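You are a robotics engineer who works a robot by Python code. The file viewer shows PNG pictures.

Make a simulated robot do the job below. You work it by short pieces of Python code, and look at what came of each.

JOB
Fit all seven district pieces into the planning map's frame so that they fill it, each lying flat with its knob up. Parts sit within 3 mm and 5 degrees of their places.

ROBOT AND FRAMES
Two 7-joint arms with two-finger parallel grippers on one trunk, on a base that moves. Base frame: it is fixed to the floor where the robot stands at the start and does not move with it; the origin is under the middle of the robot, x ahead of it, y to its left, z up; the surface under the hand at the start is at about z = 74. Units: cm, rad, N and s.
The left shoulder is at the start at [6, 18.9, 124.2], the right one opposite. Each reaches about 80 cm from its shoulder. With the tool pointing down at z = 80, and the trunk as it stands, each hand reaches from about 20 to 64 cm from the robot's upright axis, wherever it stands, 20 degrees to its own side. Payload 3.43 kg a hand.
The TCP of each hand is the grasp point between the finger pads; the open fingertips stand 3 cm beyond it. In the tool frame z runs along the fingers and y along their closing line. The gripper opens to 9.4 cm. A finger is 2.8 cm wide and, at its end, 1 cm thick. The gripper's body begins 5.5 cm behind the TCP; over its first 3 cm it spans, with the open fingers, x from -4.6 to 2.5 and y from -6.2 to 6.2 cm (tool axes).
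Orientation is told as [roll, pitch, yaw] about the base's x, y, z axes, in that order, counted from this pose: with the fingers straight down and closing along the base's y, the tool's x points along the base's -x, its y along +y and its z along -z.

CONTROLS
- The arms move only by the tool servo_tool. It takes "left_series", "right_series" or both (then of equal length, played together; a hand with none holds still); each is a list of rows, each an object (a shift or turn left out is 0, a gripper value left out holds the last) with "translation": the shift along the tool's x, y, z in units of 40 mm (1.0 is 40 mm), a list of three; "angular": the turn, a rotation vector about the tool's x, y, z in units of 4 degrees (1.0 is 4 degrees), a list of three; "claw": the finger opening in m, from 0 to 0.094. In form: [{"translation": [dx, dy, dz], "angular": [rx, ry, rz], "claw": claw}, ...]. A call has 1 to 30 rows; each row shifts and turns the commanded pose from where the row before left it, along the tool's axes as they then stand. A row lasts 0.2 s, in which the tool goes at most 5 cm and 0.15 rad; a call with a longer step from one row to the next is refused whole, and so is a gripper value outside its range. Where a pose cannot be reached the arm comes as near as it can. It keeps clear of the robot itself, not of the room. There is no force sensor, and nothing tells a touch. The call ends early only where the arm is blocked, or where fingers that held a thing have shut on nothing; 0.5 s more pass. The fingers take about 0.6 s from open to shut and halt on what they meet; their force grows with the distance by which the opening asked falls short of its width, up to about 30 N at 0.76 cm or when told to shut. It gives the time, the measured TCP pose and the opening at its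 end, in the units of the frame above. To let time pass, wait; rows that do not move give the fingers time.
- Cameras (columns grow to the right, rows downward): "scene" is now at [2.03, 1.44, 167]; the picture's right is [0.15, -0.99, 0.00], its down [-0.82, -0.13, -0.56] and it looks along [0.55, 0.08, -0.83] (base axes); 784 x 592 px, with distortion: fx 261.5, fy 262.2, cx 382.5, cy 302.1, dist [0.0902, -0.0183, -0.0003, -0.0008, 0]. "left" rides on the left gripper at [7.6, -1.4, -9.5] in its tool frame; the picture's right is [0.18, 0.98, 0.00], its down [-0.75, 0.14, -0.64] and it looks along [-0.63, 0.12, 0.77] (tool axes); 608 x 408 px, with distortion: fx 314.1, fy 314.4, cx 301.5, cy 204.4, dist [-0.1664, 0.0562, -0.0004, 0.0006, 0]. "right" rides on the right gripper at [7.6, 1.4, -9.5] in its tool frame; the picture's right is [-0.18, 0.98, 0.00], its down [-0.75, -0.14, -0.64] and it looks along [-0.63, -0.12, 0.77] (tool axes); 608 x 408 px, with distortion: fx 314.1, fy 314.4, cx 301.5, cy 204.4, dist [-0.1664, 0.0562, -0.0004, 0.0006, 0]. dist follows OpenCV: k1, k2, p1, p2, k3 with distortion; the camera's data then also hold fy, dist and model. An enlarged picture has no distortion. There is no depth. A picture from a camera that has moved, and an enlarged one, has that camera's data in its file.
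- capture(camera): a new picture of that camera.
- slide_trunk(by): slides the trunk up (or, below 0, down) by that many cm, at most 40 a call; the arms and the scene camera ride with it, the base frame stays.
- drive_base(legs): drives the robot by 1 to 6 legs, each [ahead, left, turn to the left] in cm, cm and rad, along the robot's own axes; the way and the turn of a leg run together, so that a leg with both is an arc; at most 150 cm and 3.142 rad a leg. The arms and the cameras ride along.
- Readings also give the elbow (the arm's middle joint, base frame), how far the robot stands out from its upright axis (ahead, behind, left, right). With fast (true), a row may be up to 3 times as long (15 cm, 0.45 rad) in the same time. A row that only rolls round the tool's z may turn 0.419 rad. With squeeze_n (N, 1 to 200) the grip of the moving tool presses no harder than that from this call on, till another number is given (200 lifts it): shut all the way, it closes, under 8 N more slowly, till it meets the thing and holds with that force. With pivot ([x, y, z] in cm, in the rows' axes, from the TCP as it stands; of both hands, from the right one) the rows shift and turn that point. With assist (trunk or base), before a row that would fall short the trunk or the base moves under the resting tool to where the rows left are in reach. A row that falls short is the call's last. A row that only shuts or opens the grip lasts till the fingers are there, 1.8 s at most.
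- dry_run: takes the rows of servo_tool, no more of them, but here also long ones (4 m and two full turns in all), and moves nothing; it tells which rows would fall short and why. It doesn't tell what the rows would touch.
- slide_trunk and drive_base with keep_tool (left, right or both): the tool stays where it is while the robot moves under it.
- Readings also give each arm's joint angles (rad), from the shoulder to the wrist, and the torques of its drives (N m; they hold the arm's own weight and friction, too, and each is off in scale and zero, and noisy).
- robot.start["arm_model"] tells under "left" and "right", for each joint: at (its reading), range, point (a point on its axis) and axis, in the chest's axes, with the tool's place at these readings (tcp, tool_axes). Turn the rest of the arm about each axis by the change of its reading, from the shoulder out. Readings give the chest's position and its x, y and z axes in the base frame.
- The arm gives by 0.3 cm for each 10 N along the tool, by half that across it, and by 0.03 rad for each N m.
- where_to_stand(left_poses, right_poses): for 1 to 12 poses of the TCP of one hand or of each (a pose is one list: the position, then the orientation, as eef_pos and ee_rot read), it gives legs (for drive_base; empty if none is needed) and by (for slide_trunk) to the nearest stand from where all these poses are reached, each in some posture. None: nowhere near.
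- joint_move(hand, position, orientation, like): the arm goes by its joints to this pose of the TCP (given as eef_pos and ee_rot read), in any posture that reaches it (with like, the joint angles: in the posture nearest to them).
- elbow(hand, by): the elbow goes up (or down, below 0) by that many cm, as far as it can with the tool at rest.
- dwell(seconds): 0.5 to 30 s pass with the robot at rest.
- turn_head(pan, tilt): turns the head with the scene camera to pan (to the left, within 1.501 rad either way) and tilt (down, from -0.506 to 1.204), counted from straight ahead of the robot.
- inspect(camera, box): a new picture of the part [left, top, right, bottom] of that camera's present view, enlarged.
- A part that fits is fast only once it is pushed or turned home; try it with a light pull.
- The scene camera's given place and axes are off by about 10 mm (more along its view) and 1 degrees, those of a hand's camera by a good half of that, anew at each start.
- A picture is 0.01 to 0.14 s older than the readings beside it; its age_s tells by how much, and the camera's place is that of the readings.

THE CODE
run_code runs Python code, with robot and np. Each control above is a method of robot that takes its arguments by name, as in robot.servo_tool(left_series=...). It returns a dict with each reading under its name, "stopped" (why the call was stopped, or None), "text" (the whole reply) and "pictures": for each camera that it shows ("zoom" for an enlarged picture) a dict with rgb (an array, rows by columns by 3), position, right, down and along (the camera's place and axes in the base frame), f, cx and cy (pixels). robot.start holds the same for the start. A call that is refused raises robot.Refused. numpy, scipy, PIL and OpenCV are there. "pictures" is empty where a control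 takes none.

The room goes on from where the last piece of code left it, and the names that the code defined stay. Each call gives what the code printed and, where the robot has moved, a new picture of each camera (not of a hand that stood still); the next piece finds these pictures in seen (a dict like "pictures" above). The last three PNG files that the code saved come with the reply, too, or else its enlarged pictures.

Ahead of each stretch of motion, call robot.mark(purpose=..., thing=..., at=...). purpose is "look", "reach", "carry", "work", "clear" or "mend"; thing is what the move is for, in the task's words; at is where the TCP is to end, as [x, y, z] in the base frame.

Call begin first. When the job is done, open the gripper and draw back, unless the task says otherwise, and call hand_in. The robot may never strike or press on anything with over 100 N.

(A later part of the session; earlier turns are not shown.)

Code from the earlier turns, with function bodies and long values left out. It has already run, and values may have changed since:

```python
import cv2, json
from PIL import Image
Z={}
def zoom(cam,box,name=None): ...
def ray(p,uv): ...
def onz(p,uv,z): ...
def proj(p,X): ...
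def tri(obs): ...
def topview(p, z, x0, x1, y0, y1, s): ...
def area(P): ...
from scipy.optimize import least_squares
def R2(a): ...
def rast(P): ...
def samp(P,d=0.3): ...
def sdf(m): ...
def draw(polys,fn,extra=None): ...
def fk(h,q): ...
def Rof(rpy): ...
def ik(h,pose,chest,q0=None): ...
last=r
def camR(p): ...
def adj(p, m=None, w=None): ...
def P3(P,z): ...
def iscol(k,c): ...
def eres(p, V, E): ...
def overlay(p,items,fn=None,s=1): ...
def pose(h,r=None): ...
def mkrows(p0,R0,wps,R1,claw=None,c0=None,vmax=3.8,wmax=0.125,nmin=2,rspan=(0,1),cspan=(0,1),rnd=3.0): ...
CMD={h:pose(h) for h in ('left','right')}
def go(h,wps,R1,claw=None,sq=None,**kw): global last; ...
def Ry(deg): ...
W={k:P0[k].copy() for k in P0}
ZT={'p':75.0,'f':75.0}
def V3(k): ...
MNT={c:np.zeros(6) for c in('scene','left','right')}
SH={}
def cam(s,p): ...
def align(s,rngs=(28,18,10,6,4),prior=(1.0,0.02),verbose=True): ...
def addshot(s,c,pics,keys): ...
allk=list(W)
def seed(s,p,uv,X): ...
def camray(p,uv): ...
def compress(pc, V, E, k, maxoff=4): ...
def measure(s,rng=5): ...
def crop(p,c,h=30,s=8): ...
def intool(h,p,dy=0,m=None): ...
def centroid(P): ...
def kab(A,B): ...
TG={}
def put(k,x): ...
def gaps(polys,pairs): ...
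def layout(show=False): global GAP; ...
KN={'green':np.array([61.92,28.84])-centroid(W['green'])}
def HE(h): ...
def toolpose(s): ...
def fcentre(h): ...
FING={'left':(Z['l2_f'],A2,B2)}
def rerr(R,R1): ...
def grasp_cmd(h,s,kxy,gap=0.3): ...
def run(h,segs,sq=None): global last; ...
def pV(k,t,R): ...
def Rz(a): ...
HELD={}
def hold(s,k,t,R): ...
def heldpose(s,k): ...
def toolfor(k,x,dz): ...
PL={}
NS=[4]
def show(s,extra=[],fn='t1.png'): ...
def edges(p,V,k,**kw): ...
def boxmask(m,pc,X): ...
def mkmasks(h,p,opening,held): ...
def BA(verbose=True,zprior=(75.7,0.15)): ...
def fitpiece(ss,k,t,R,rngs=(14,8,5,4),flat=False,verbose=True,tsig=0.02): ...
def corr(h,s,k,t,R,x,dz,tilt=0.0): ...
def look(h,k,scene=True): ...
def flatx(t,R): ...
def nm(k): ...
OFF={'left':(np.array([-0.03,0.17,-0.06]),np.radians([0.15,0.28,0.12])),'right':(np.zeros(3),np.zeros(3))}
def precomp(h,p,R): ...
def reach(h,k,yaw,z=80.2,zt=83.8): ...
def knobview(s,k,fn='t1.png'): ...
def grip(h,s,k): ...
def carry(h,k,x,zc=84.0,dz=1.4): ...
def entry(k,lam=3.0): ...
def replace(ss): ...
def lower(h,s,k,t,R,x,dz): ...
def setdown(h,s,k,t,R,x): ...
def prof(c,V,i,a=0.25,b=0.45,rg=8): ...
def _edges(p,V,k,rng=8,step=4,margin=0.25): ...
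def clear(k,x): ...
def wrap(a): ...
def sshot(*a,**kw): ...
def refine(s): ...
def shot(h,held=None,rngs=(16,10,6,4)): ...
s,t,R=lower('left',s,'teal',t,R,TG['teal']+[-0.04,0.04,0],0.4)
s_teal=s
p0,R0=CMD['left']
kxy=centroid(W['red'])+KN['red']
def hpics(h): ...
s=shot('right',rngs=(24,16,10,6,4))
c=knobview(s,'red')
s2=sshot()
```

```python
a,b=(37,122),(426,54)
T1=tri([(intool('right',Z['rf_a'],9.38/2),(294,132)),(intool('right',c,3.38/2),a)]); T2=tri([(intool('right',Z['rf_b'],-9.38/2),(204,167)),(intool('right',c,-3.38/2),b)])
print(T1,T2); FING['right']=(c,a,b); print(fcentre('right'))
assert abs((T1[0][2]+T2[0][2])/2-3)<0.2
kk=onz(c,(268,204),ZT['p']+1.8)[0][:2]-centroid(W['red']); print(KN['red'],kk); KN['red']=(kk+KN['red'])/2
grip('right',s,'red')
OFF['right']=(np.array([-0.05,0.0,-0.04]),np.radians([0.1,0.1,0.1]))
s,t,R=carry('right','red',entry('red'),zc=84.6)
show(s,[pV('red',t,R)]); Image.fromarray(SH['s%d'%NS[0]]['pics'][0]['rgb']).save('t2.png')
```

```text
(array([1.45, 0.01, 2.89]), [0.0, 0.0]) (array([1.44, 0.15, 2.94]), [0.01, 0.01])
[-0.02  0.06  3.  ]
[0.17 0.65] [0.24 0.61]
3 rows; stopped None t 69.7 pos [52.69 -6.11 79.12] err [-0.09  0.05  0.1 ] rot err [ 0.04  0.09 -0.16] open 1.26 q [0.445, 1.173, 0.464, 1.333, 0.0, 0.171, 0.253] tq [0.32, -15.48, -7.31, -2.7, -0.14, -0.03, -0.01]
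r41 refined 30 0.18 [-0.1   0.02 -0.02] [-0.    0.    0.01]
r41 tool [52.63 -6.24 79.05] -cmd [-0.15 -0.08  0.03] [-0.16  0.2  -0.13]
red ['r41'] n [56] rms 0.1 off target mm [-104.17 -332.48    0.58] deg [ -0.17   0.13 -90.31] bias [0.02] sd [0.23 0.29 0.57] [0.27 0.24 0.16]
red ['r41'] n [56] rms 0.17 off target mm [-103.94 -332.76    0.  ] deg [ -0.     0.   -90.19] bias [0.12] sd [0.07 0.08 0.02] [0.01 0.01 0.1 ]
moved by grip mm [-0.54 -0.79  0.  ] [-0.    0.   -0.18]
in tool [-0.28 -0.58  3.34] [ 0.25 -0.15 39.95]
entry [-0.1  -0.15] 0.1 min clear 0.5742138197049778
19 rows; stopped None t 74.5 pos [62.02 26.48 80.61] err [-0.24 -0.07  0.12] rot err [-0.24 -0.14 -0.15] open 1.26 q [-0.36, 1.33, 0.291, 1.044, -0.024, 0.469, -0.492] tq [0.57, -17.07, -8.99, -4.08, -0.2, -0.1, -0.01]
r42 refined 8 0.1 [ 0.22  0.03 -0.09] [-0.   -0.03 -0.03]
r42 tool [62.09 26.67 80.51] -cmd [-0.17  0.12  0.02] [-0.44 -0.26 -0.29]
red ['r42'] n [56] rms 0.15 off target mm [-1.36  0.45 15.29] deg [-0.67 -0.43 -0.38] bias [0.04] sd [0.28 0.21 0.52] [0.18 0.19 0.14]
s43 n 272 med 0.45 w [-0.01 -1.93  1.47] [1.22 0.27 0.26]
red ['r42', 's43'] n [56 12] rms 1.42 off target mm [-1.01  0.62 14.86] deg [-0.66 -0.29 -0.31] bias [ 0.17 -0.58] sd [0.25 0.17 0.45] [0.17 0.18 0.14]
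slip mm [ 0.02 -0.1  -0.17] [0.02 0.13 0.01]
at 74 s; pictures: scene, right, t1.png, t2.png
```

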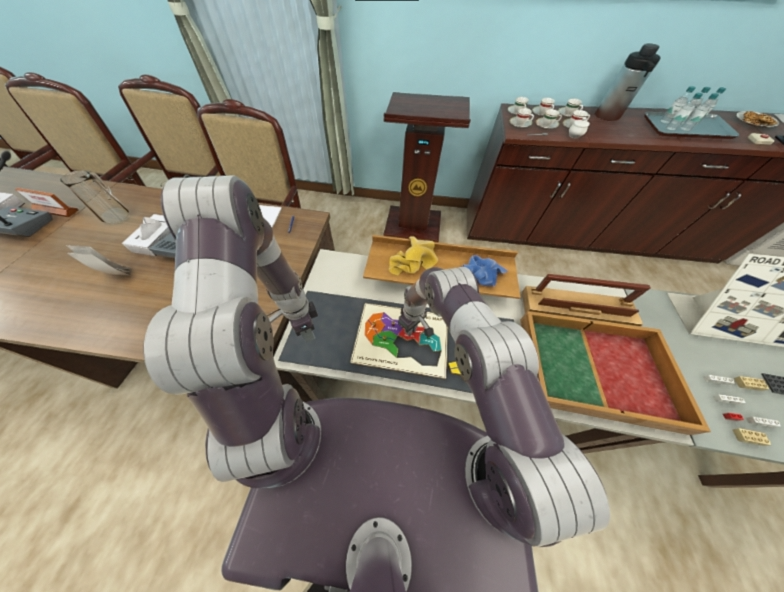

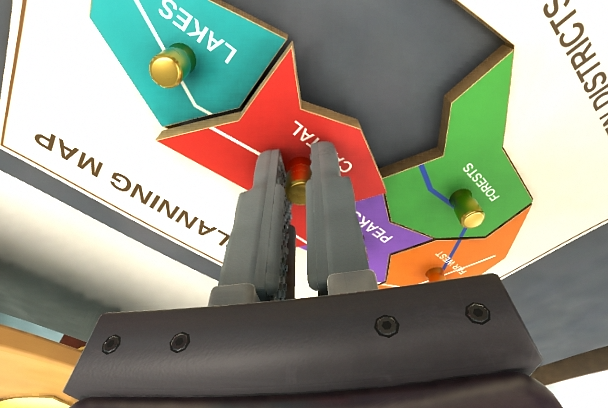

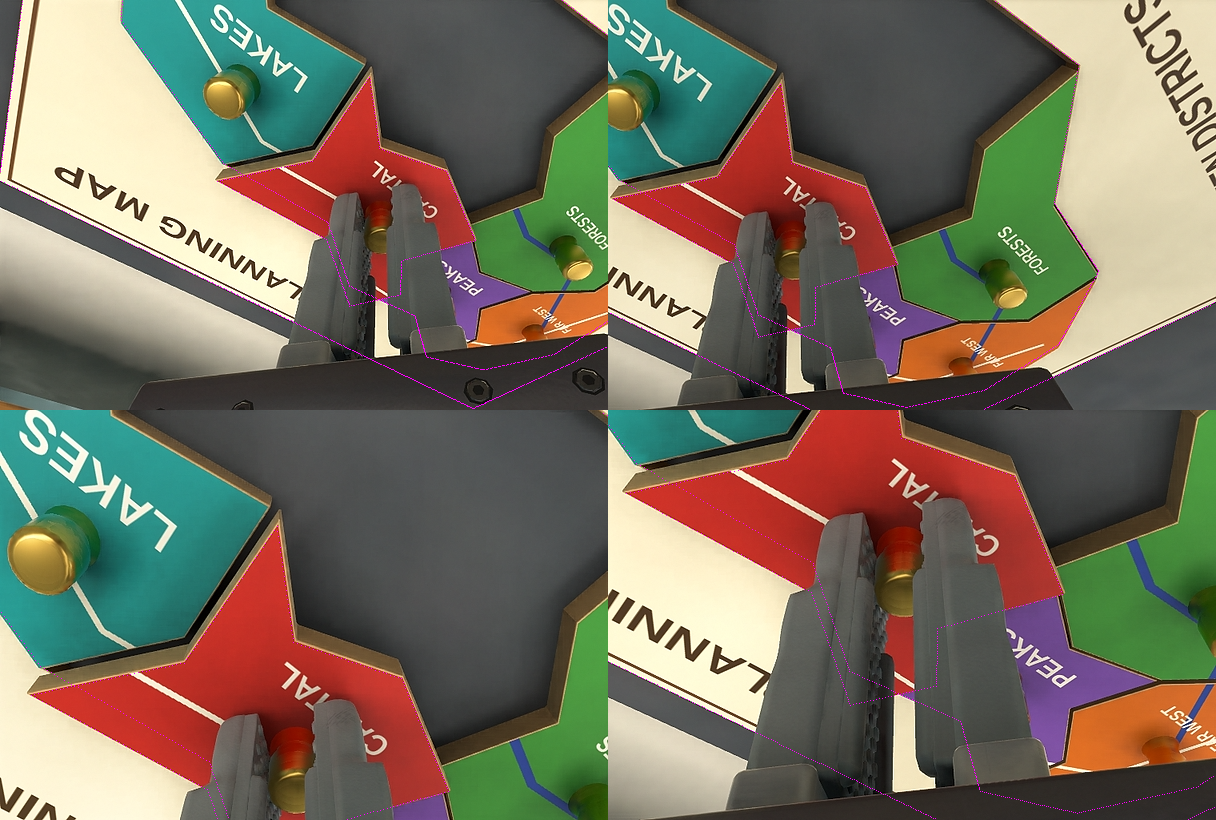

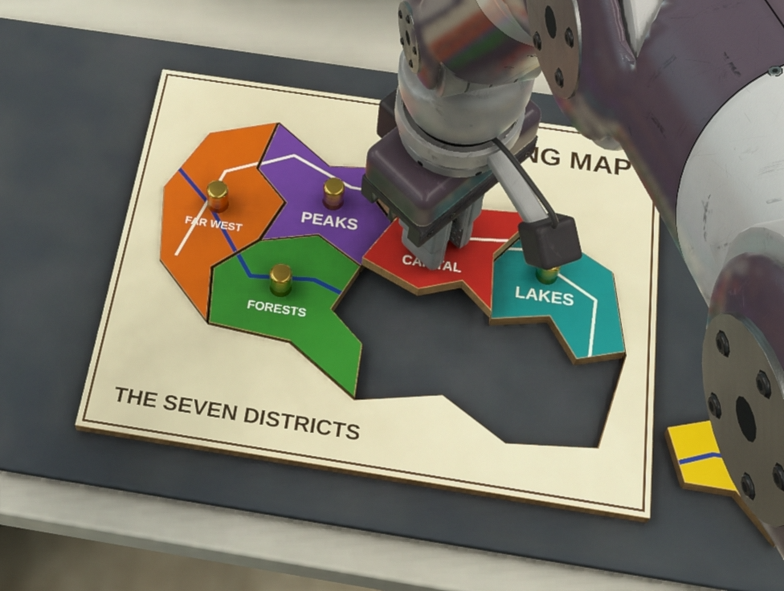

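```python
def V3(k):
    if k[0]=='@': return P3(put(k[1:],TG[k[1:]]+PL[k[1:]]),ZT['p'])
    return P3(W[k],ZT['f' if k in('H','F') else 'p'])
_iscol=iscol
def iscol(k,c):
    m=_iscol(k.lstrip('@'),c)
    if k in('H','F'): m=m&(c[:,0]-c[:,2]>6)
    return m
def refine(s):
    S_=SH[s]; ob=S_['obs']; p=S_['pics'][0]; VV={k:V3(k) for k in S_['keys']}
    A=np.array([VV[k][i] for k,i,q,w in ob]);B=np.array([VV[k][(i+1)%len(VV[k])] for k,i,q,w in ob]);D=np.array([o[2] for o in ob]);wt=np.array([o[3] for o in ob])
    cnt=np.array([sum(1 for b in ob if b[:2]==a[:2])/2 for a in ob]); wt=wt/np.sqrt(cnt)
    sig=np.array([.1,.1,.1,.002,.002,.002])
    def f(w):
        c=adj(p,MNT[S_['cam']],w); N=np.cross(A-c['position'],B-c['position']); N/=np.linalg.norm(N,axis=1,keepdims=True)
        return np.r_[np.sum(N*(D@camR(c).T),1)*wt,w/sig]
    so=least_squares(f,S_['w'],loss='soft_l1',f_scale=1.5,x_scale=sig); S_['w']=so.x
    print(s,'refined',len(ob),np.sqrt(np.mean(so.fun[:-6]**2)).round(2),so.x[:3],np.degrees(so.x[3:]))
    S_['obs']=[o for o in ob if o[0][0]!='@']
def skeys(held): return [k for k in allk if k not in HELD and k!=held]+['@'+k for k in PL if k!=held]
def shot(h,held=None,rngs=(16,10,6,4)):
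    NS[0]+=1; s=h[0]+str(NS[0]); pics=hpics(h)
    for p in pics: mkmasks(h,p,last[h+'_opening'],held)
    addshot(s,h,pics,skeys(held)); align(s,rngs=rngs,prior=(0.05,0.0007),verbose=False); measure(s); refine(s)
    tp,tR=toolpose(s); print(s,'tool',tp,'-cmd',tp-CMD[h][0],rerr(tR,CMD[h][1])); SH[s]['cmd']=CMD[h]; return s
def sshot(k=None,t=None,R=None,box=[338,292,468,390]):
    NS[0]+=1; s='s'+str(NS[0]); p=zoom('scene',box); p['placed']=tuple(PL)
    addshot(s,'scene',[p],skeys(k)); SH[s]['skip']=True
    if k:
        pc=cam(s,p); m=np.zeros(p['rgb'].shape[:2],np.uint8); A=pV(k,t,R); B=A-R[:,2]
        cv2.fillPoly(m,[np.round(proj(pc,A)).astype(np.int32)],1)
        for i in range(len(A)): boxmask(m,pc,np.array([A[i],A[i-1],B[i],B[i-1]]))
        p['masks']={k:cv2.dilate(m,np.ones((15,15),np.uint8))}
    for _ in range(2): measure(s,4); refine(s)
    return s
s,t,R=look('right','red'); print('clear',clear('red',flatx(t,R)).ravel()*10); xe=entry('red'); print(clear('red',xe).ravel()*10)
for q in('teal','purple','green'):
    x=TG[q]+PL[q]; fitpiece([s,'s%d'%NS[0]],q,np.r_[x[:2],ZT['p']],Rz(x[2]),flat=True,rngs=(6,4))
```

```text
r44 refined 116 0.62 [ 0.22 -0.01 -0.13] [ 0.04 -0.1   0.01]
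r44 tool [62.09 26.65 80.49] -cmd [-0.17  0.09  0.  ] [-0.4  -0.33 -0.25]
red ['r44'] n [56] rms 0.16 off target mm [-1.29  0.21 15.06] deg [-0.65 -0.48 -0.34] bias [0.05] sd [0.28 0.21 0.53] [0.19 0.18 0.14]
s45 refined 78 1.29 [ 0.08 -0.03 -0.1 ] [ 0.02  0.01 -0.01]
s45 refined 80 1.27 [ 0.08 -0.03 -0.1 ] [ 0.02  0.01 -0.01]
red ['r44', 's45'] n [56 14] rms 0.2 off target mm [-1.39  0.14 15.22] deg [-0.7  -0.46 -0.35] bias [ 0.01 -0.06] sd [0.18 0.12 0.32] [0.17 0.17 0.12]
slip mm [ 0.48  0.07 -0.73] [0.15 0.13 0.09]
clear [ 1.25  1.14  0.14  0.04  1.07  0.94  1.7   1.45 -0.13 -0.4   1.71  2.    2.34  2.66]
entry [-0.1  -0.15] 0.1 min clear 0.5742138197049778
[0.58 0.7  0.8  0.9  0.73 0.87 0.99 1.05 0.57 0.64 0.97 0.89 0.99 0.91]
teal ['r44', 's45'] n [18 10] rms 0.48 off target mm [ 0.69 -0.3  -0.  ] deg [0.   0.   0.13] bias [-0.01  0.03] sd [0.09 0.09 0.02] [0.01 0.01 0.16]
purple ['r44', 's45'] n [24 14] rms 0.38 off target mm [-0.25 -0.49  0.  ] deg [-0.   -0.    0.07] bias [0.03 0.16] sd [0.11 0.13 0.02] [0.01 0.01 0.15]
green ['r44', 's45'] n [44 16] rms 0.74 off target mm [ 0.   -0.27  0.  ] deg [ 0.   -0.   -0.25] bias [0.08 0.1 ] sd [0.08 0.09 0.02] [0.01 0.01 0.12]
at 74 s; pictures: 200_zoom.png, 201_zoom.png, 202_zoom.png
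```

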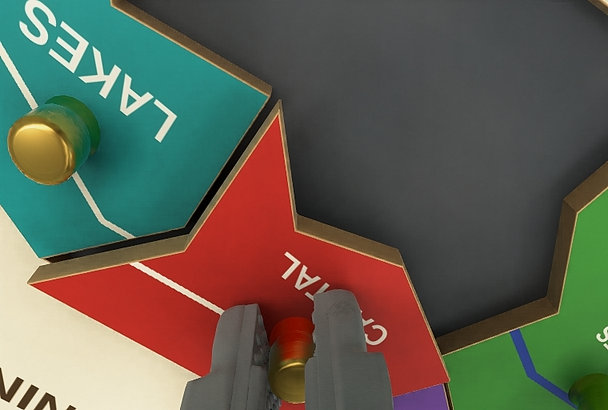

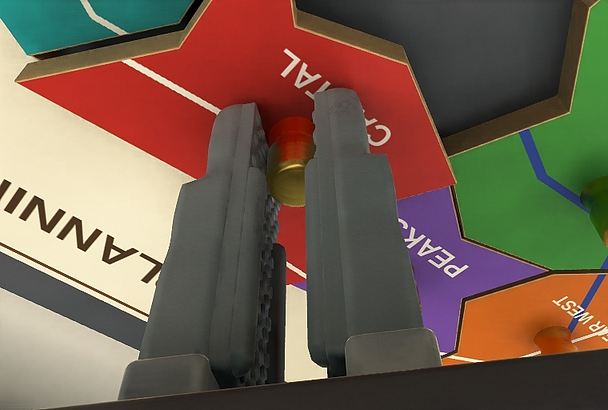

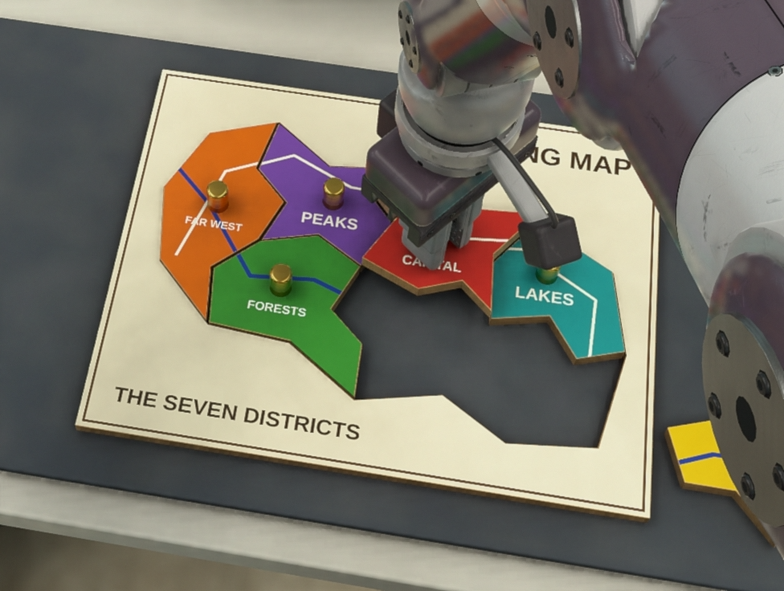

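```python
p1,R1=corr('right',s,'red',t,R,xe,1.17,tilt=0.8)
r=run('right',[('m',[p1],R1,dict(nmin=4))])
s,t,R=look('right','red'); print('clear',clear('red',flatx(t,R)).ravel()*10)
Image.fromarray(SH['s%d'%NS[0]]['pics'][0]['rgb']).save('t2.png')
```

```text
4 rows; stopped None t 75.4 pos [62.19 26.44 80.32] err [-0.21 -0.05  0.17] rot err [ 0.06 -0.03 -0.2 ] open 1.26 q [-0.347, 1.347, 0.284, 1.026, 0.012, 0.476, -0.546] tq [0.25, -18.41, -8.75, -3.71, -0.23, -0.17, 0.02]
r46 refined 110 0.62 [ 0.16 -0.07 -0.07] [-0.03 -0.1   0.03]
r46 tool [62.28 26.46 80.12] -cmd [-0.13 -0.03 -0.03] [-0.05 -0.26 -0.19]
red ['r46'] n [56] rms 0.17 off target mm [ 0.37 -1.11 11.14] deg [0.23 0.   0.18] bias [0.05] sd [0.28 0.23 0.54] [0.19 0.18 0.14]
s47 refined 82 1.57 [ 0.09 -0.04 -0.1 ] [ 0.03  0.01 -0.01]
s47 refined 78 1.26 [ 0.08 -0.03 -0.09] [ 0.02  0.01 -0.  ]
red ['r46', 's47'] n [56 14] rms 0.27 off target mm [ 0.3  -1.14 11.23] deg [ 0.21 -0.    0.2 ] bias [ 0.03 -0.08] sd [0.17 0.12 0.31] [0.17 0.17 0.12]
slip mm [ 0.4   0.06 -0.56] [0.13 0.14 0.06]
clear [ 1.16  1.33  1.73  1.87  1.41  1.61 -0.1   0.03  0.06  0.2   0.12 -0.04  0.64  0.46]
at 75 s; pictures: scene, right, t2.png
```

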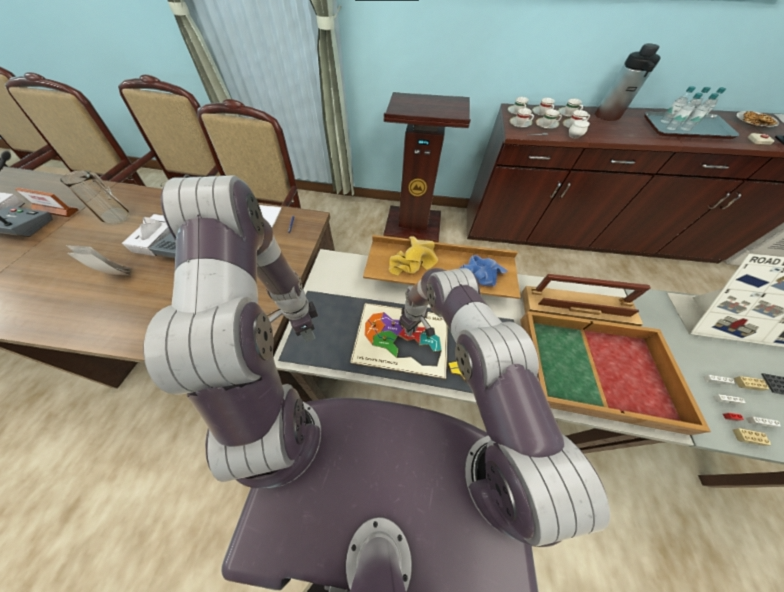

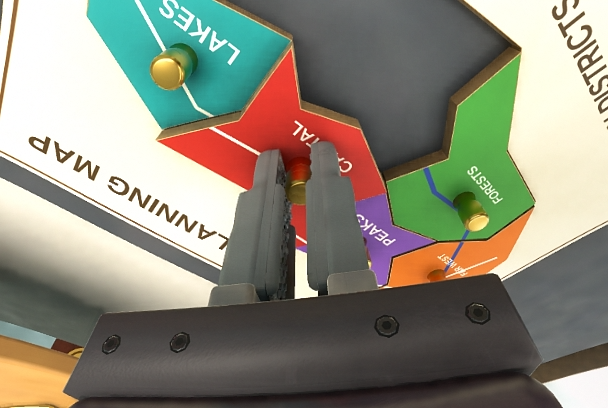

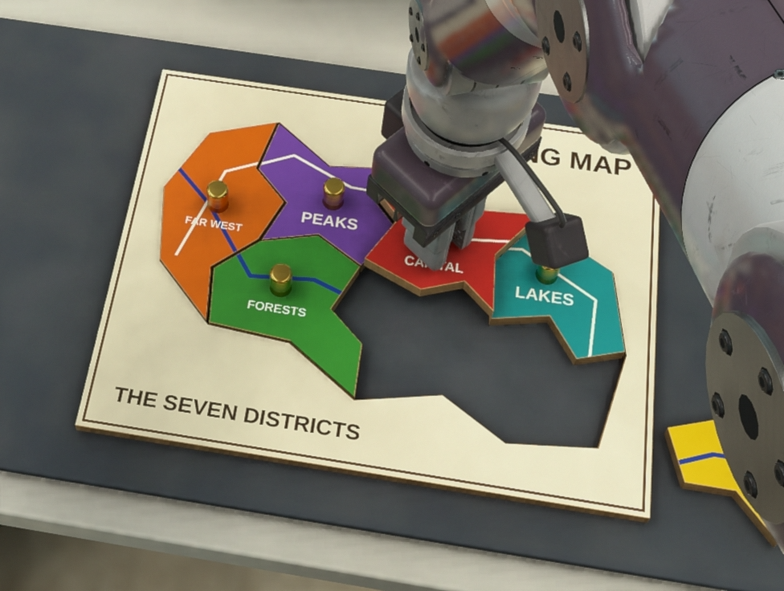

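```python
def soft(t,R,x):
    x0=flatx(t,R); d=x[:2]-x0[:2]; n=np.linalg.norm(d); d=d*max(n-0.035,0.6*n)/max(n,1e-9)
    return np.r_[x0[:2]+d,x0[2]+0.7*wrap(x[2]-x0[2])]
PL['purple']=np.array([-0.02,-0.037,np.radians(-0.05)]); xe=entry('red')
s,t,R=lower('right',s,'red',t,R,soft(t,R,xe),0.5)
```

```text
entry [-0.09 -0.18] 0.11 min clear 0.5573126929065132
5 rows; stopped None t 76.7 pos [62.35 26.62 79.66] err [-0.03  0.07  0.14] rot err [ 0.06 -0.03 -0.14] open 1.26 q [-0.351, 1.372, 0.278, 1.004, 0.01, 0.482, -0.541] tq [0.16, -17.74, -9.04, -3.98, -0.2, -0.37, -0.05]
r48 refined 108 0.53 [ 0.29 -0.13  0.  ] [-0.05 -0.07 -0.01]
r48 tool [62.35 26.6  79.57] -cmd [-0.03  0.05  0.04] [-0.11 -0.24 -0.16]
red ['r48'] n [56] rms 0.18 off target mm [1.12 0.34 5.53] deg [0.14 0.04 0.05] bias [0.06] sd [0.28 0.23 0.54] [0.19 0.18 0.14]
s49 refined 82 1.53 [ 0.11 -0.02 -0.11] [ 0.02  0.02 -0.01]
s49 refined 80 1.29 [ 0.1  -0.01 -0.11] [ 0.01  0.02 -0.01]
red ['r48', 's49'] n [56 14] rms 0.29 off target mm [0.96 0.22 5.81] deg [0.09 0.06 0.05] bias [ 0.   -0.06] sd [0.17 0.13 0.32] [0.18 0.17 0.13]
slip mm [ 0.51  0.07 -0.66] [0.14 0.22 0.17]
clear [-0.28 -0.23  1.18  1.22 -0.19 -0.13  1.37  1.39  1.51  1.53  0.36  0.32 -0.08 -0.12]
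at 77 s; pictures: scene, right, t2.png, t1.png
```

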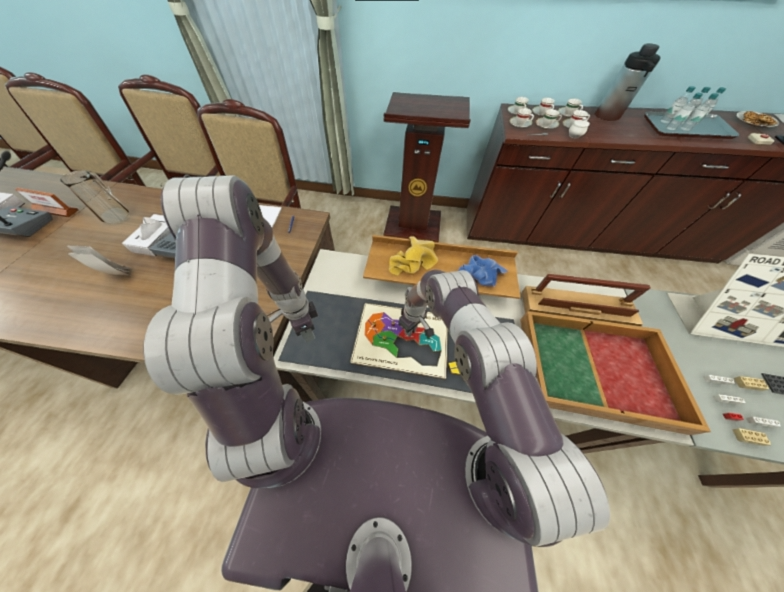

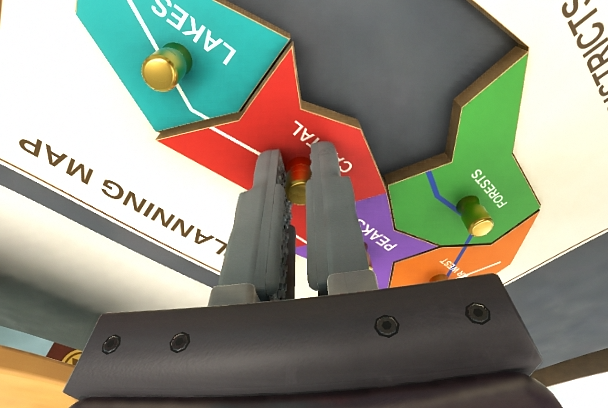

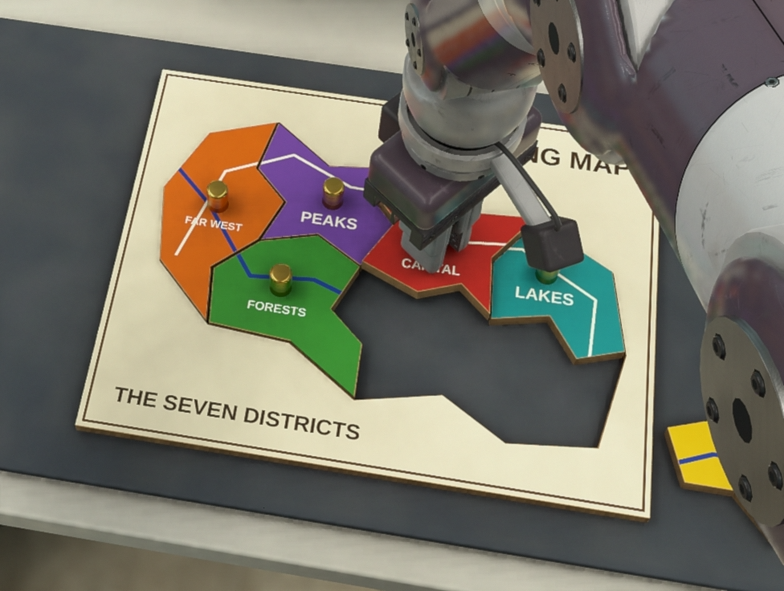

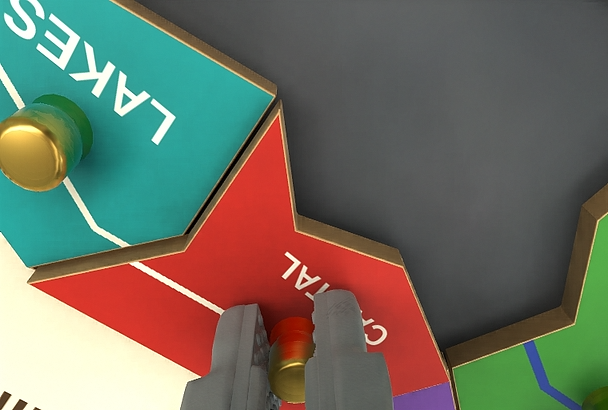

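```python
def replace(ss,minobs=16):
    for q in PL:
        x=TG[q]+PL[q]; t_,R_=fitpiece(ss,q,np.r_[x[:2],ZT['p']],Rz(x[2]),flat=True,rngs=(6,4)); d=flatx(t_,R_)-TG[q]; d[2]=wrap(d[2]); PL[q]=d
s=setdown('right',s,'red',t,R,TG['red']+[0.05,0.0,0]); s_red=s
```

```text
4 rows; stopped None t 77.7 pos [62.2  26.41 78.99] err [-0.13 -0.12  0.07] rot err [ 0.02 -0.07 -0.09] open 3.36 q [-0.351, 1.395, 0.276, 0.988, 0.01, 0.48, -0.541] tq [-0.21, -17.8, -8.32, -3.86, -0.2, -0.09, 0.06]
r50 refined 82 0.76 [ 0.2 -0.  -0.1] [-0.03 -0.09 -0.02]
r50 tool [62.25 26.57 78.88] -cmd [-0.09  0.04 -0.04] [-0.18 -0.2  -0.06]
red ['r50'] n [62] rms 0.35 off target mm [ 0.05 -0.29  0.42] deg [ 0.2  -0.36  0.07] bias [-0.01] sd [0.27 0.19 0.52] [0.21 0.32 0.12]
s51 refined 82 1.58 [ 0.11 -0.02 -0.11] [ 0.01  0.02 -0.01]
s51 refined 80 1.27 [ 0.1  -0.02 -0.11] [ 0.01  0.02 -0.01]
red ['r50', 's51'] n [60 12] rms 0.48 off target mm [ 0.1  -0.27  0.34] deg [ 0.21 -0.37  0.06] bias [-0.    0.06] sd [0.2  0.14 0.38] [0.2  0.27 0.11]
green ['r50', 's51'] n [36 16] rms 0.83 off target mm [ 0.01 -0.32  0.  ] deg [ 0.   -0.   -0.22] bias [0.08 0.09] sd [0.09 0.09 0.02] [0.01 0.01 0.12]
orange ['r50', 's51'] n [16 14] rms 1.26 off target mm [ 0.84  0.26 -0.01] deg [-0.  -0.  -0.9] bias [0.04 0.47] sd [0.22 0.14 0.02] [0.01 0.01 0.18]
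purple ['r50', 's51'] n [20 14] rms 0.47 off target mm [-0.25 -0.2   0.  ] deg [ 0.    0.   -0.17] bias [0.02 0.1 ] sd [0.1  0.14 0.02] [0.01 0.01 0.16]
teal ['r50', 's51'] n [ 8 10] rms 0.44 off target mm [ 0.64 -0.43 -0.  ] deg [-0.    0.   -0.06] bias [-0.04  0.01] sd [0.12 0.22 0.02] [0.01 0.01 0.26]
red ['r50', 's51'] n [60 10] rms 0.48 off target mm [ 0.23 -0.18  0.  ] deg [ 0.   -0.    0.11] bias [0.08 0.05] sd [0.08 0.07 0.02] [0.01 0.01 0.09]
at 78 s; pictures: scene, right, t2.png, t1.png
```

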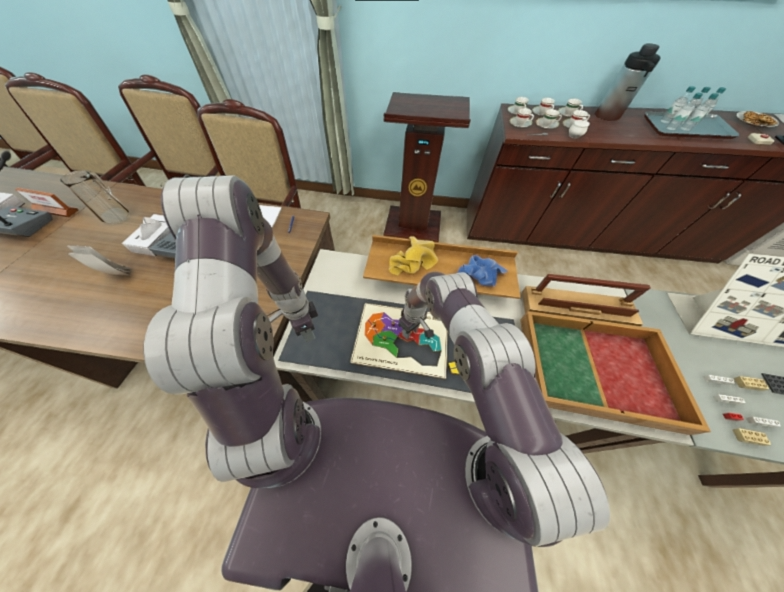

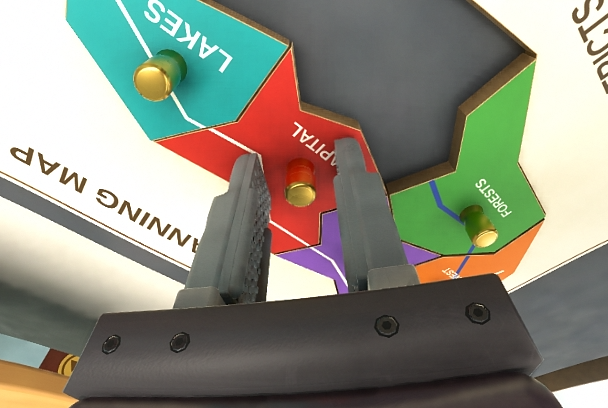

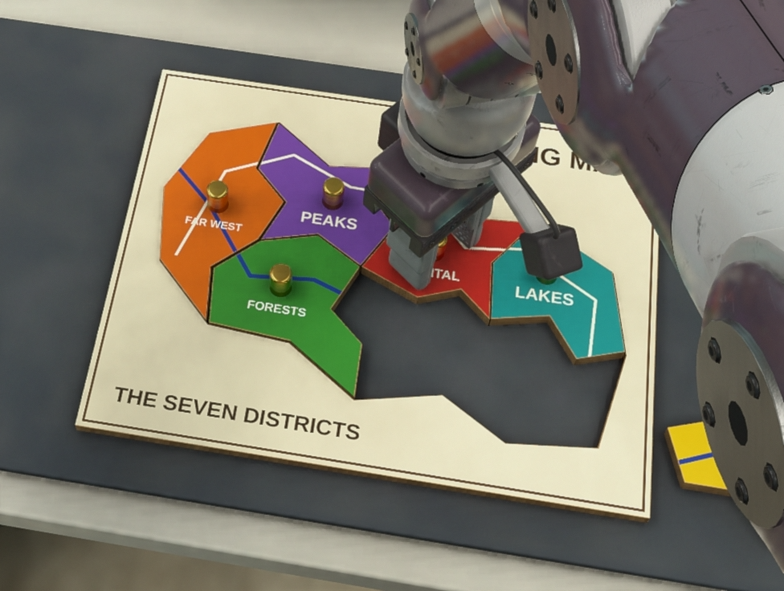

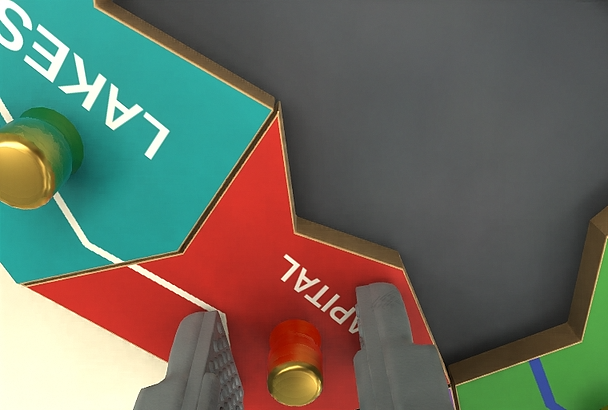

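```python
PL['orange']=np.array([0.05,0.05,np.radians(-0.45)])
sv=dict(PL)
print('A'); entry('yellow'); PL['yellow']=np.array([0.0,0.04,0]); print(clear('yellow',TG['yellow']+PL['yellow']).min()*10); entry('pink'); PL.clear(); PL.update(sv)
print('B'); entry('pink'); PL['pink']=np.array([-0.03,-0.06,0]); print(clear('pink',TG['pink']+PL['pink']).min()*10); entry('yellow'); PL.clear(); PL.update(sv)
```

```text
A
entry [-0.01 -0.36] -0.08 min clear 0.7986037499723049
0.08786648713534337
entry [0.15 0.01] 0.05 min clear 0.9216506732358837
B
entry [0.24 0.13] -0.1 min clear 1.0177026529753017
0.24623882482560117
entry [-0.01 -0.32] -0.08 min clear 0.7792225899124977
at 78 s; pictures: none, as the robot has not moved
```

```python
OFF['right']=(np.array([-0.11,0.0,-0.01]),np.radians([-0.1,-0.05,-0.05]))
s=reach('right','yellow',42); BA(2); layout(); c=knobview(s,'yellow'); show(s,fn='t2.png')
s2=sshot(); replace([s2,s_red,s]); Image.fromarray(SH[s2]['pics'][0]['rgb']).save('t3.png')
```

```text
13 rows; stopped None t 81.3 pos [51.88  5.73 80.29] err [0.04 0.1  0.08] rot err [0.08 0.27 0.18] open 3.36 q [0.138, 1.075, 0.531, 1.504, 0.044, 0.035, -0.922] tq [0.07, -14.19, -6.7, -1.52, -0.24, -0.16, 0.02]
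r52 refined 102 0.21 [ 0.07 -0.14 -0.1 ] [0.08 0.05 0.06]
r52 tool [51.79  5.68 80.22] -cmd [-0.04  0.05  0.01] [-0.09  0.14  0.15]
zp 75.71+-0.14 zf 75.50 xy sd [0.04 0.04] frame [73.5  46.26 73.05 12.23 47.04 12.61 47.5  46.62] [34.04 26.01 34.02 26.  ]
scene [0.1  0.88 0.67] [ 0.61  0.29 -0.31] sd [0.15 0.15 0.17] [0.1  0.11 0.11]
left [ 0.53  0.58 -0.04] [-0.08  0.28  0.16] sd [0.03 0.09 0.11] [0.05 0.05 0.06]
right [ 0.1  -0.49 -0.16] [ 0.06  0.09 -0.04] sd [0.05 0.1  0.11] [0.08 0.07 0.07]
r50 4 rms 0.05 [ 0.07  0.02 -0.03] [ 0.   -0.01 -0.01]
r52 102 rms 0.29 [-0.07 -0.11 -0.06] [0.06 0.06 0.06]
gaps piece-piece, piece-frame (mm) [1.63 1.35] rms 0.1692940462311135 max 0.5122271163203206
s53 refined 112 1.57 [ 0.09  0.   -0.06] [ 0.    0.03 -0.01]
s53 refined 112 1.18 [ 0.07  0.02 -0.05] [-0.01  0.02  0.  ]
green ['s53', 'r50', 'r52'] n [16 36] rms 1.02 off target mm [ 0.03 -0.08  0.01] deg [ 0.   -0.   -0.21] bias [0.14 0.13 0.  ] sd [0.09 0.1  0.02] [0.01 0.01 0.12]
orange ['s53', 'r50', 'r52'] n [12 16] rms 0.73 off target mm [ 1.01 -0.01  0.  ] deg [-0.    0.   -1.06] bias [ 0.1  -0.04  0.  ] sd [0.22 0.17 0.02] [0.01 0.01 0.18]
purple ['s53', 'r50', 'r52'] n [20 20] rms 0.43 off target mm [-0.16 -0.09  0.  ] deg [ 0.    0.   -0.14] bias [0.1  0.03 0.  ] sd [0.09 0.1  0.02] [0.01 0.01 0.14]
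teal ['s53', 'r50', 'r52'] n [14  8] rms 0.53 off target mm [ 0.75 -0.35 -0.  ] deg [-0.    0.    0.05] bias [ 0.07 -0.06  0.  ] sd [0.1  0.14 0.02] [0.01 0.01 0.22]
red ['s53', 'r50', 'r52'] n [20 62] rms 0.83 off target mm [ 0.35 -0.09  0.  ] deg [ 0.   -0.    0.11] bias [0.23 0.13 0.  ] sd [0.07 0.06 0.02] [0.01 0.01 0.08]
at 81 s; pictures: scene, right, t1.png, t2.png, t3.png
```

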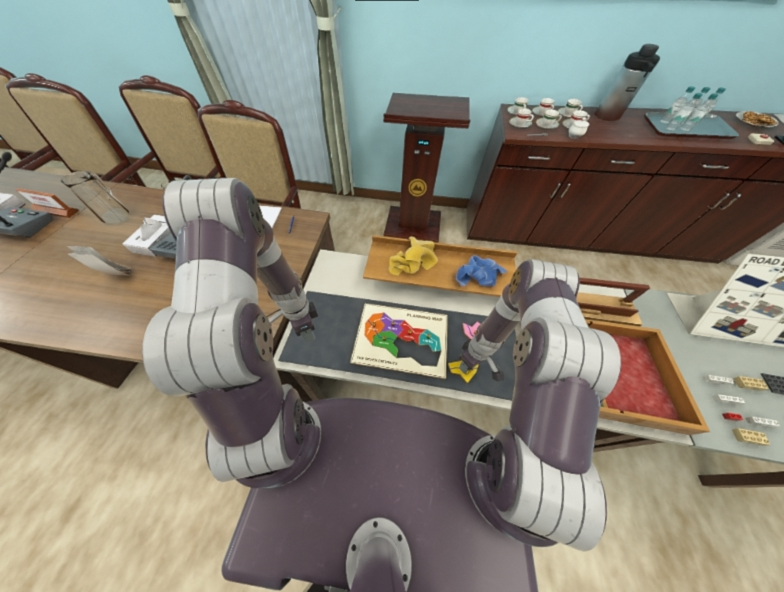

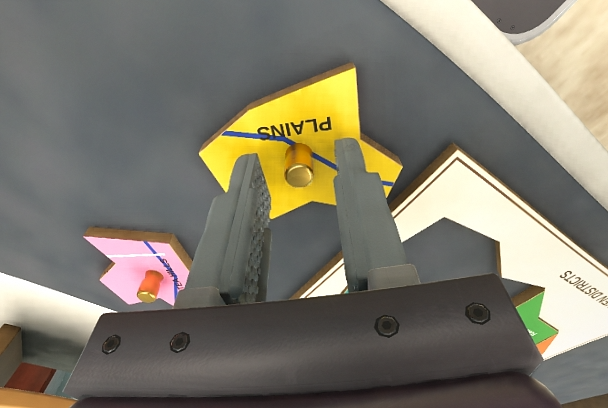

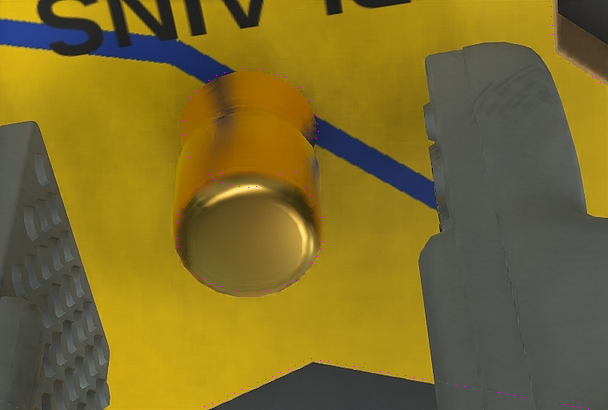

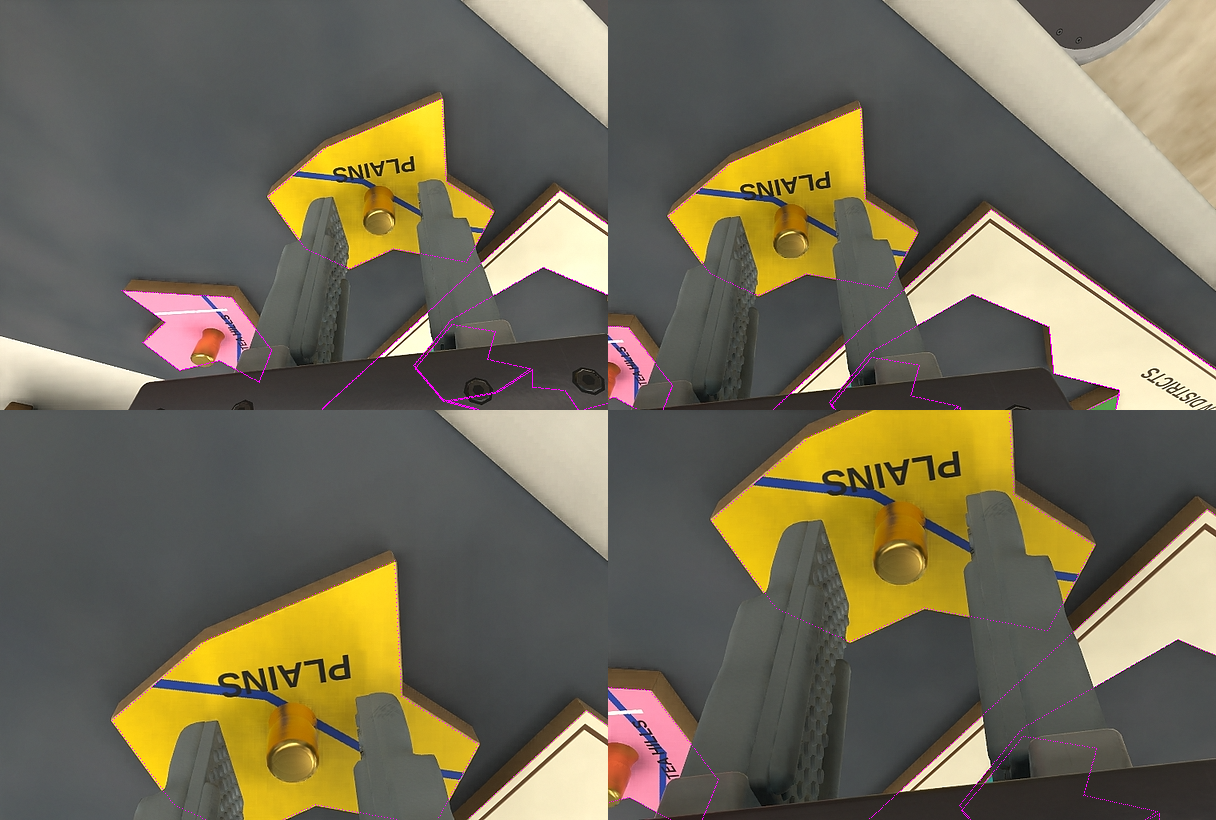

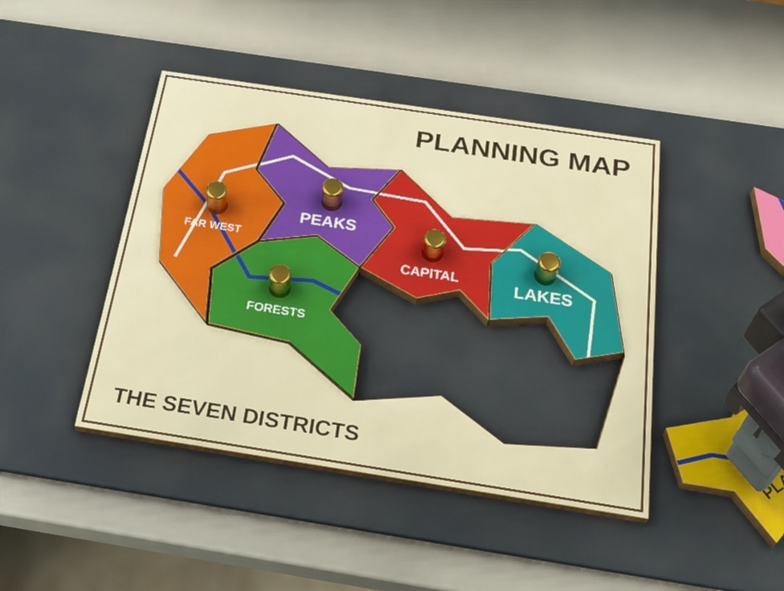

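```python
PL['orange']=np.array([0.05,0.05,np.radians(-0.45)])
print(fcentre('right'))
grip('right',s,'yellow')
OFF['right']=(np.array([-0.11,0.05,-0.01]),np.radians([-0.2,-0.1,0.1]))
s,t,R=carry('right','yellow',entry('yellow'),zc=84.4,dz=1.35)
print('clear',clear('yellow',flatx(t,R)).ravel()*10)
show(s,[pV('yellow',t,R)]); Image.fromarray(SH['s%d'%NS[0]]['pics'][0]['rgb']).save('t2.png')
```

```text
[-0.04 -0.08  3.  ]
3 rows; stopped None t 83.1 pos [51.64  5.82 79.05] err [-0.18  0.29  0.1 ] rot err [-0.03  0.22  0.29] open 1.28 q [0.141, 1.108, 0.552, 1.457, 0.073, 0.026, -0.955] tq [0.15, -14.39, -6.69, -1.54, -0.18, -0.04, 0.06]
r54 refined 40 0.13 [ 0.02 -0.02  0.03] [ 0.02 -0.01 -0.05]
r54 tool [51.55  5.63 78.96] -cmd [-0.27  0.1   0.01] [-0.17  0.17  0.17]
yellow ['r54'] n [50] rms 0.16 off target mm [ -41.96 -211.87    0.59] deg [-0.06 -0.03 41.73] bias [0.01] sd [0.26 0.16 0.41] [0.21 0.39 0.18]
yellow ['r54'] n [50] rms 0.25 off target mm [ -41.59 -211.66    0.  ] deg [ 0.   -0.   41.74] bias [0.17] sd [0.09 0.07 0.02] [0.01 0.01 0.13]
moved by grip mm [-0.3   0.71  0.  ] [ 0.   -0.   -0.11]
in tool [-0.6  -0.    3.25] [  0.06  -0.03 -42.33]
entry [ 0.03 -0.25] -0.07 min clear 0.865146337400611
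13 rows; stopped None t 86.7 pos [55.43 27.18 80.57] err [-0.24  0.06  0.25] rot err [-0.11 -0.11 -0.01] open 1.28 q [-0.422, 1.216, 0.349, 1.325, 0.002, 0.25, 0.412] tq [0.14, -16.15, -7.93, -3.01, -0.18, -0.15, 0.07]
r55 refined 136 1.33 [-0.   -0.06  0.1 ] [-0.12  0.15 -0.04]
r55 tool [55.5  27.28 80.44] -cmd [-0.17  0.16  0.12] [-0.4  -0.03 -0.06]
yellow ['r55'] n [50] rms 0.18 off target mm [-0.93  0.79 15.43] deg [-0.23  0.04 -0.25] bias [0.03] sd [0.29 0.1  0.41] [0.18 0.2  0.15]
s56 refined 70 1.55 [ 0.08 -0.02 -0.08] [0.02 0.01 0.01]
s56 refined 70 1.59 [ 0.08 -0.02 -0.08] [0.02 0.01 0.01]
yellow ['r55', 's56'] n [50 10] rms 0.31 off target mm [-0.97  0.74 15.46] deg [-0.17  0.02 -0.22] bias [ 0.03 -0.  ] sd [0.25 0.08 0.37] [0.17 0.2  0.14]
slip mm [ 0.37  0.06 -0.67] [-0.02 -0.05 -0.02]
clear [ 0.5   0.49 -0.14 -0.15  0.14  0.13  2.18  2.42  1.84  2.    2.48  2.63  0.07  0.26]
at 87 s; pictures: scene, right, t1.png, t2.png
```

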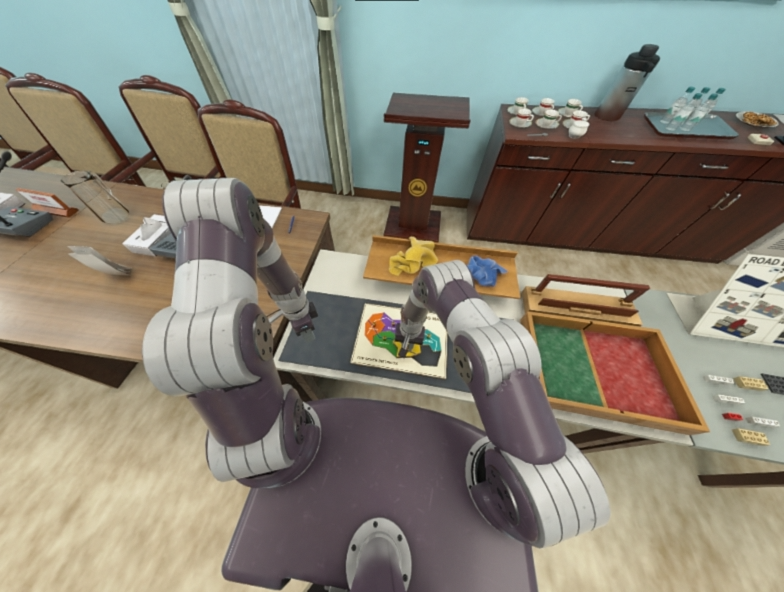

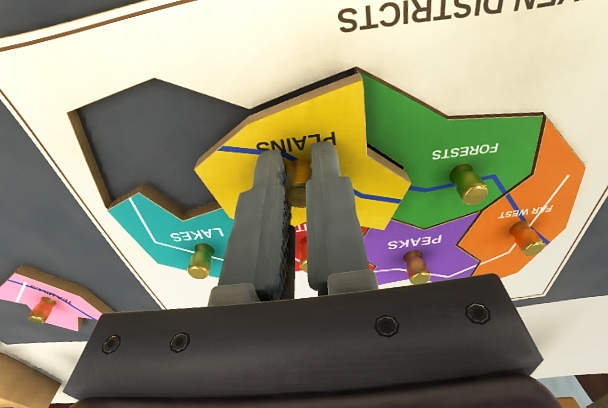

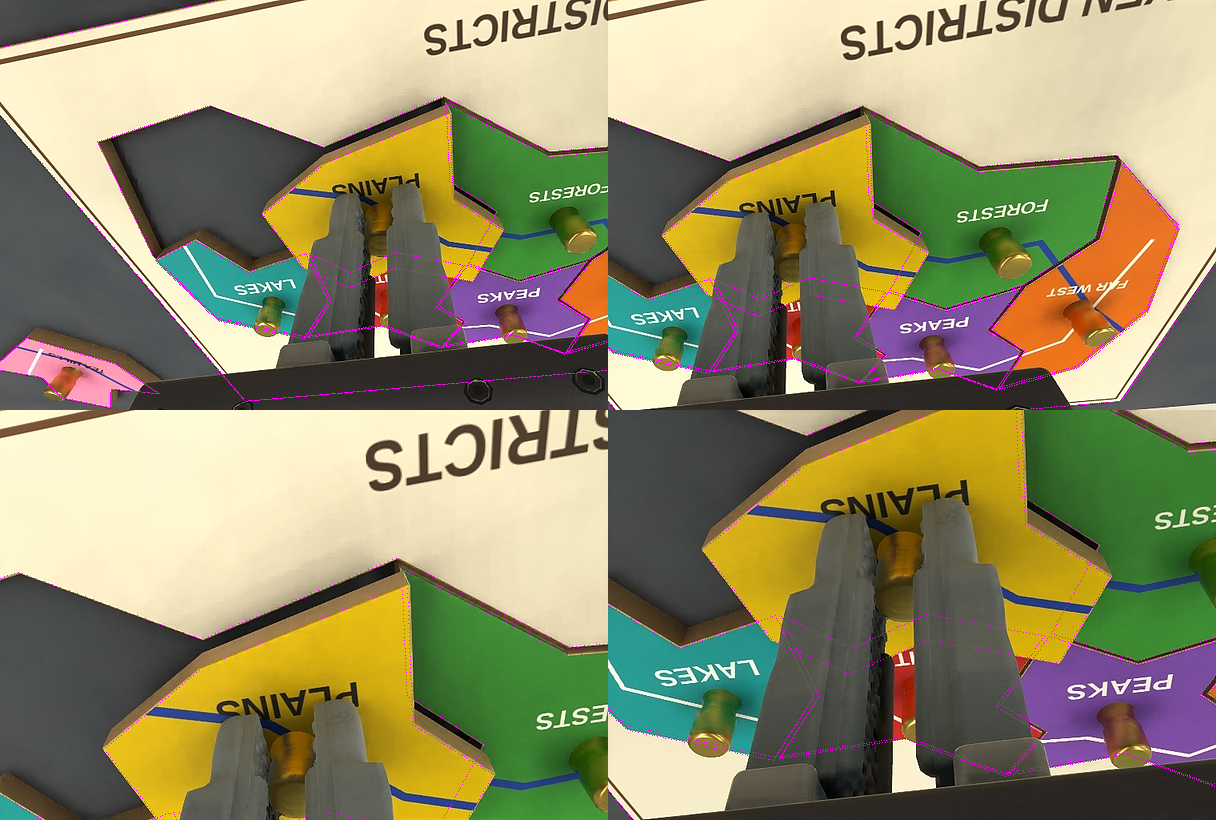

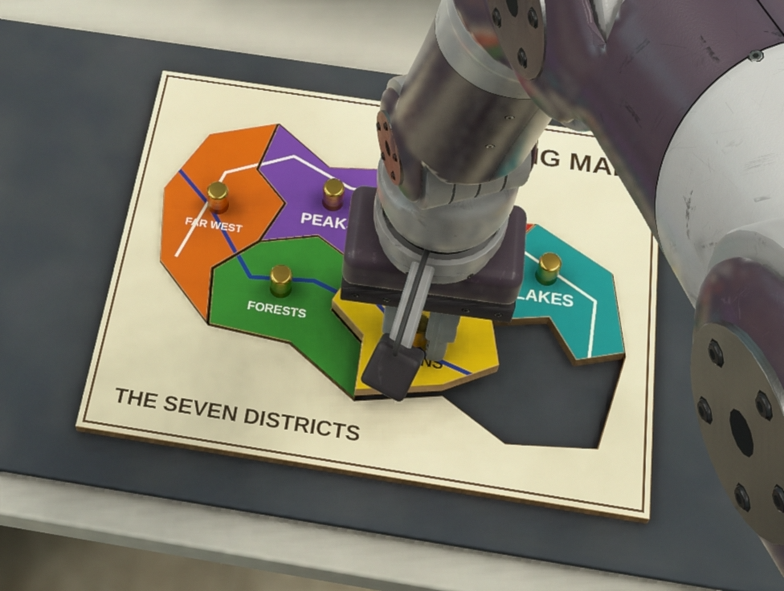

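```python
xe=entry('yellow')+[-0.01,-0.02,0]
s,t,R=lower('right',s,'yellow',t,R,soft(t,R,xe),0.55)
```

```text
entry [ 0.03 -0.25] -0.07 min clear 0.865146337400611
5 rows; stopped None t 88.0 pos [55.58 26.97 79.38] err [-0.16 -0.06  0.06] rot err [-0.11  0.01 -0.12] open 1.28 q [-0.419, 1.255, 0.346, 1.293, 0.002, 0.248, 0.408] tq [-0.05, -16.55, -8.05, -2.78, -0.21, -0.15, 0.05]
r57 refined 124 0.86 [-0.06  0.16  0.02] [-0.04  0.07  0.03]
r57 tool [55.52 27.14 79.3 ] -cmd [-0.22  0.12 -0.02] [-0.36 -0.03 -0.12]
yellow ['r57'] n [50] rms 0.16 off target mm [-0.75 -0.52  4.08] deg [-0.17  0.03 -0.19] bias [0.03] sd [0.29 0.1  0.41] [0.17 0.2  0.15]
s58 refined 70 1.59 [ 0.08 -0.02 -0.08] [0.01 0.01 0.  ]
s58 refined 70 1.56 [ 0.08 -0.02 -0.08] [0.01 0.02 0.  ]
yellow ['r57', 's58'] n [50 10] rms 0.23 off target mm [-0.74 -0.55  4.06] deg [-0.14  0.02 -0.17] bias [ 0.03 -0.04] sd [0.25 0.08 0.37] [0.17 0.2  0.14]
slip mm [ 0.32  0.08 -0.63] [-0.02 -0.05 -0.02]
clear [1.56 1.59 0.87 0.89 1.44 1.46 1.5  1.7  2.07 2.2  1.44 1.57 0.03 0.18]
at 88 s; pictures: scene, right, t2.png, t1.png
```

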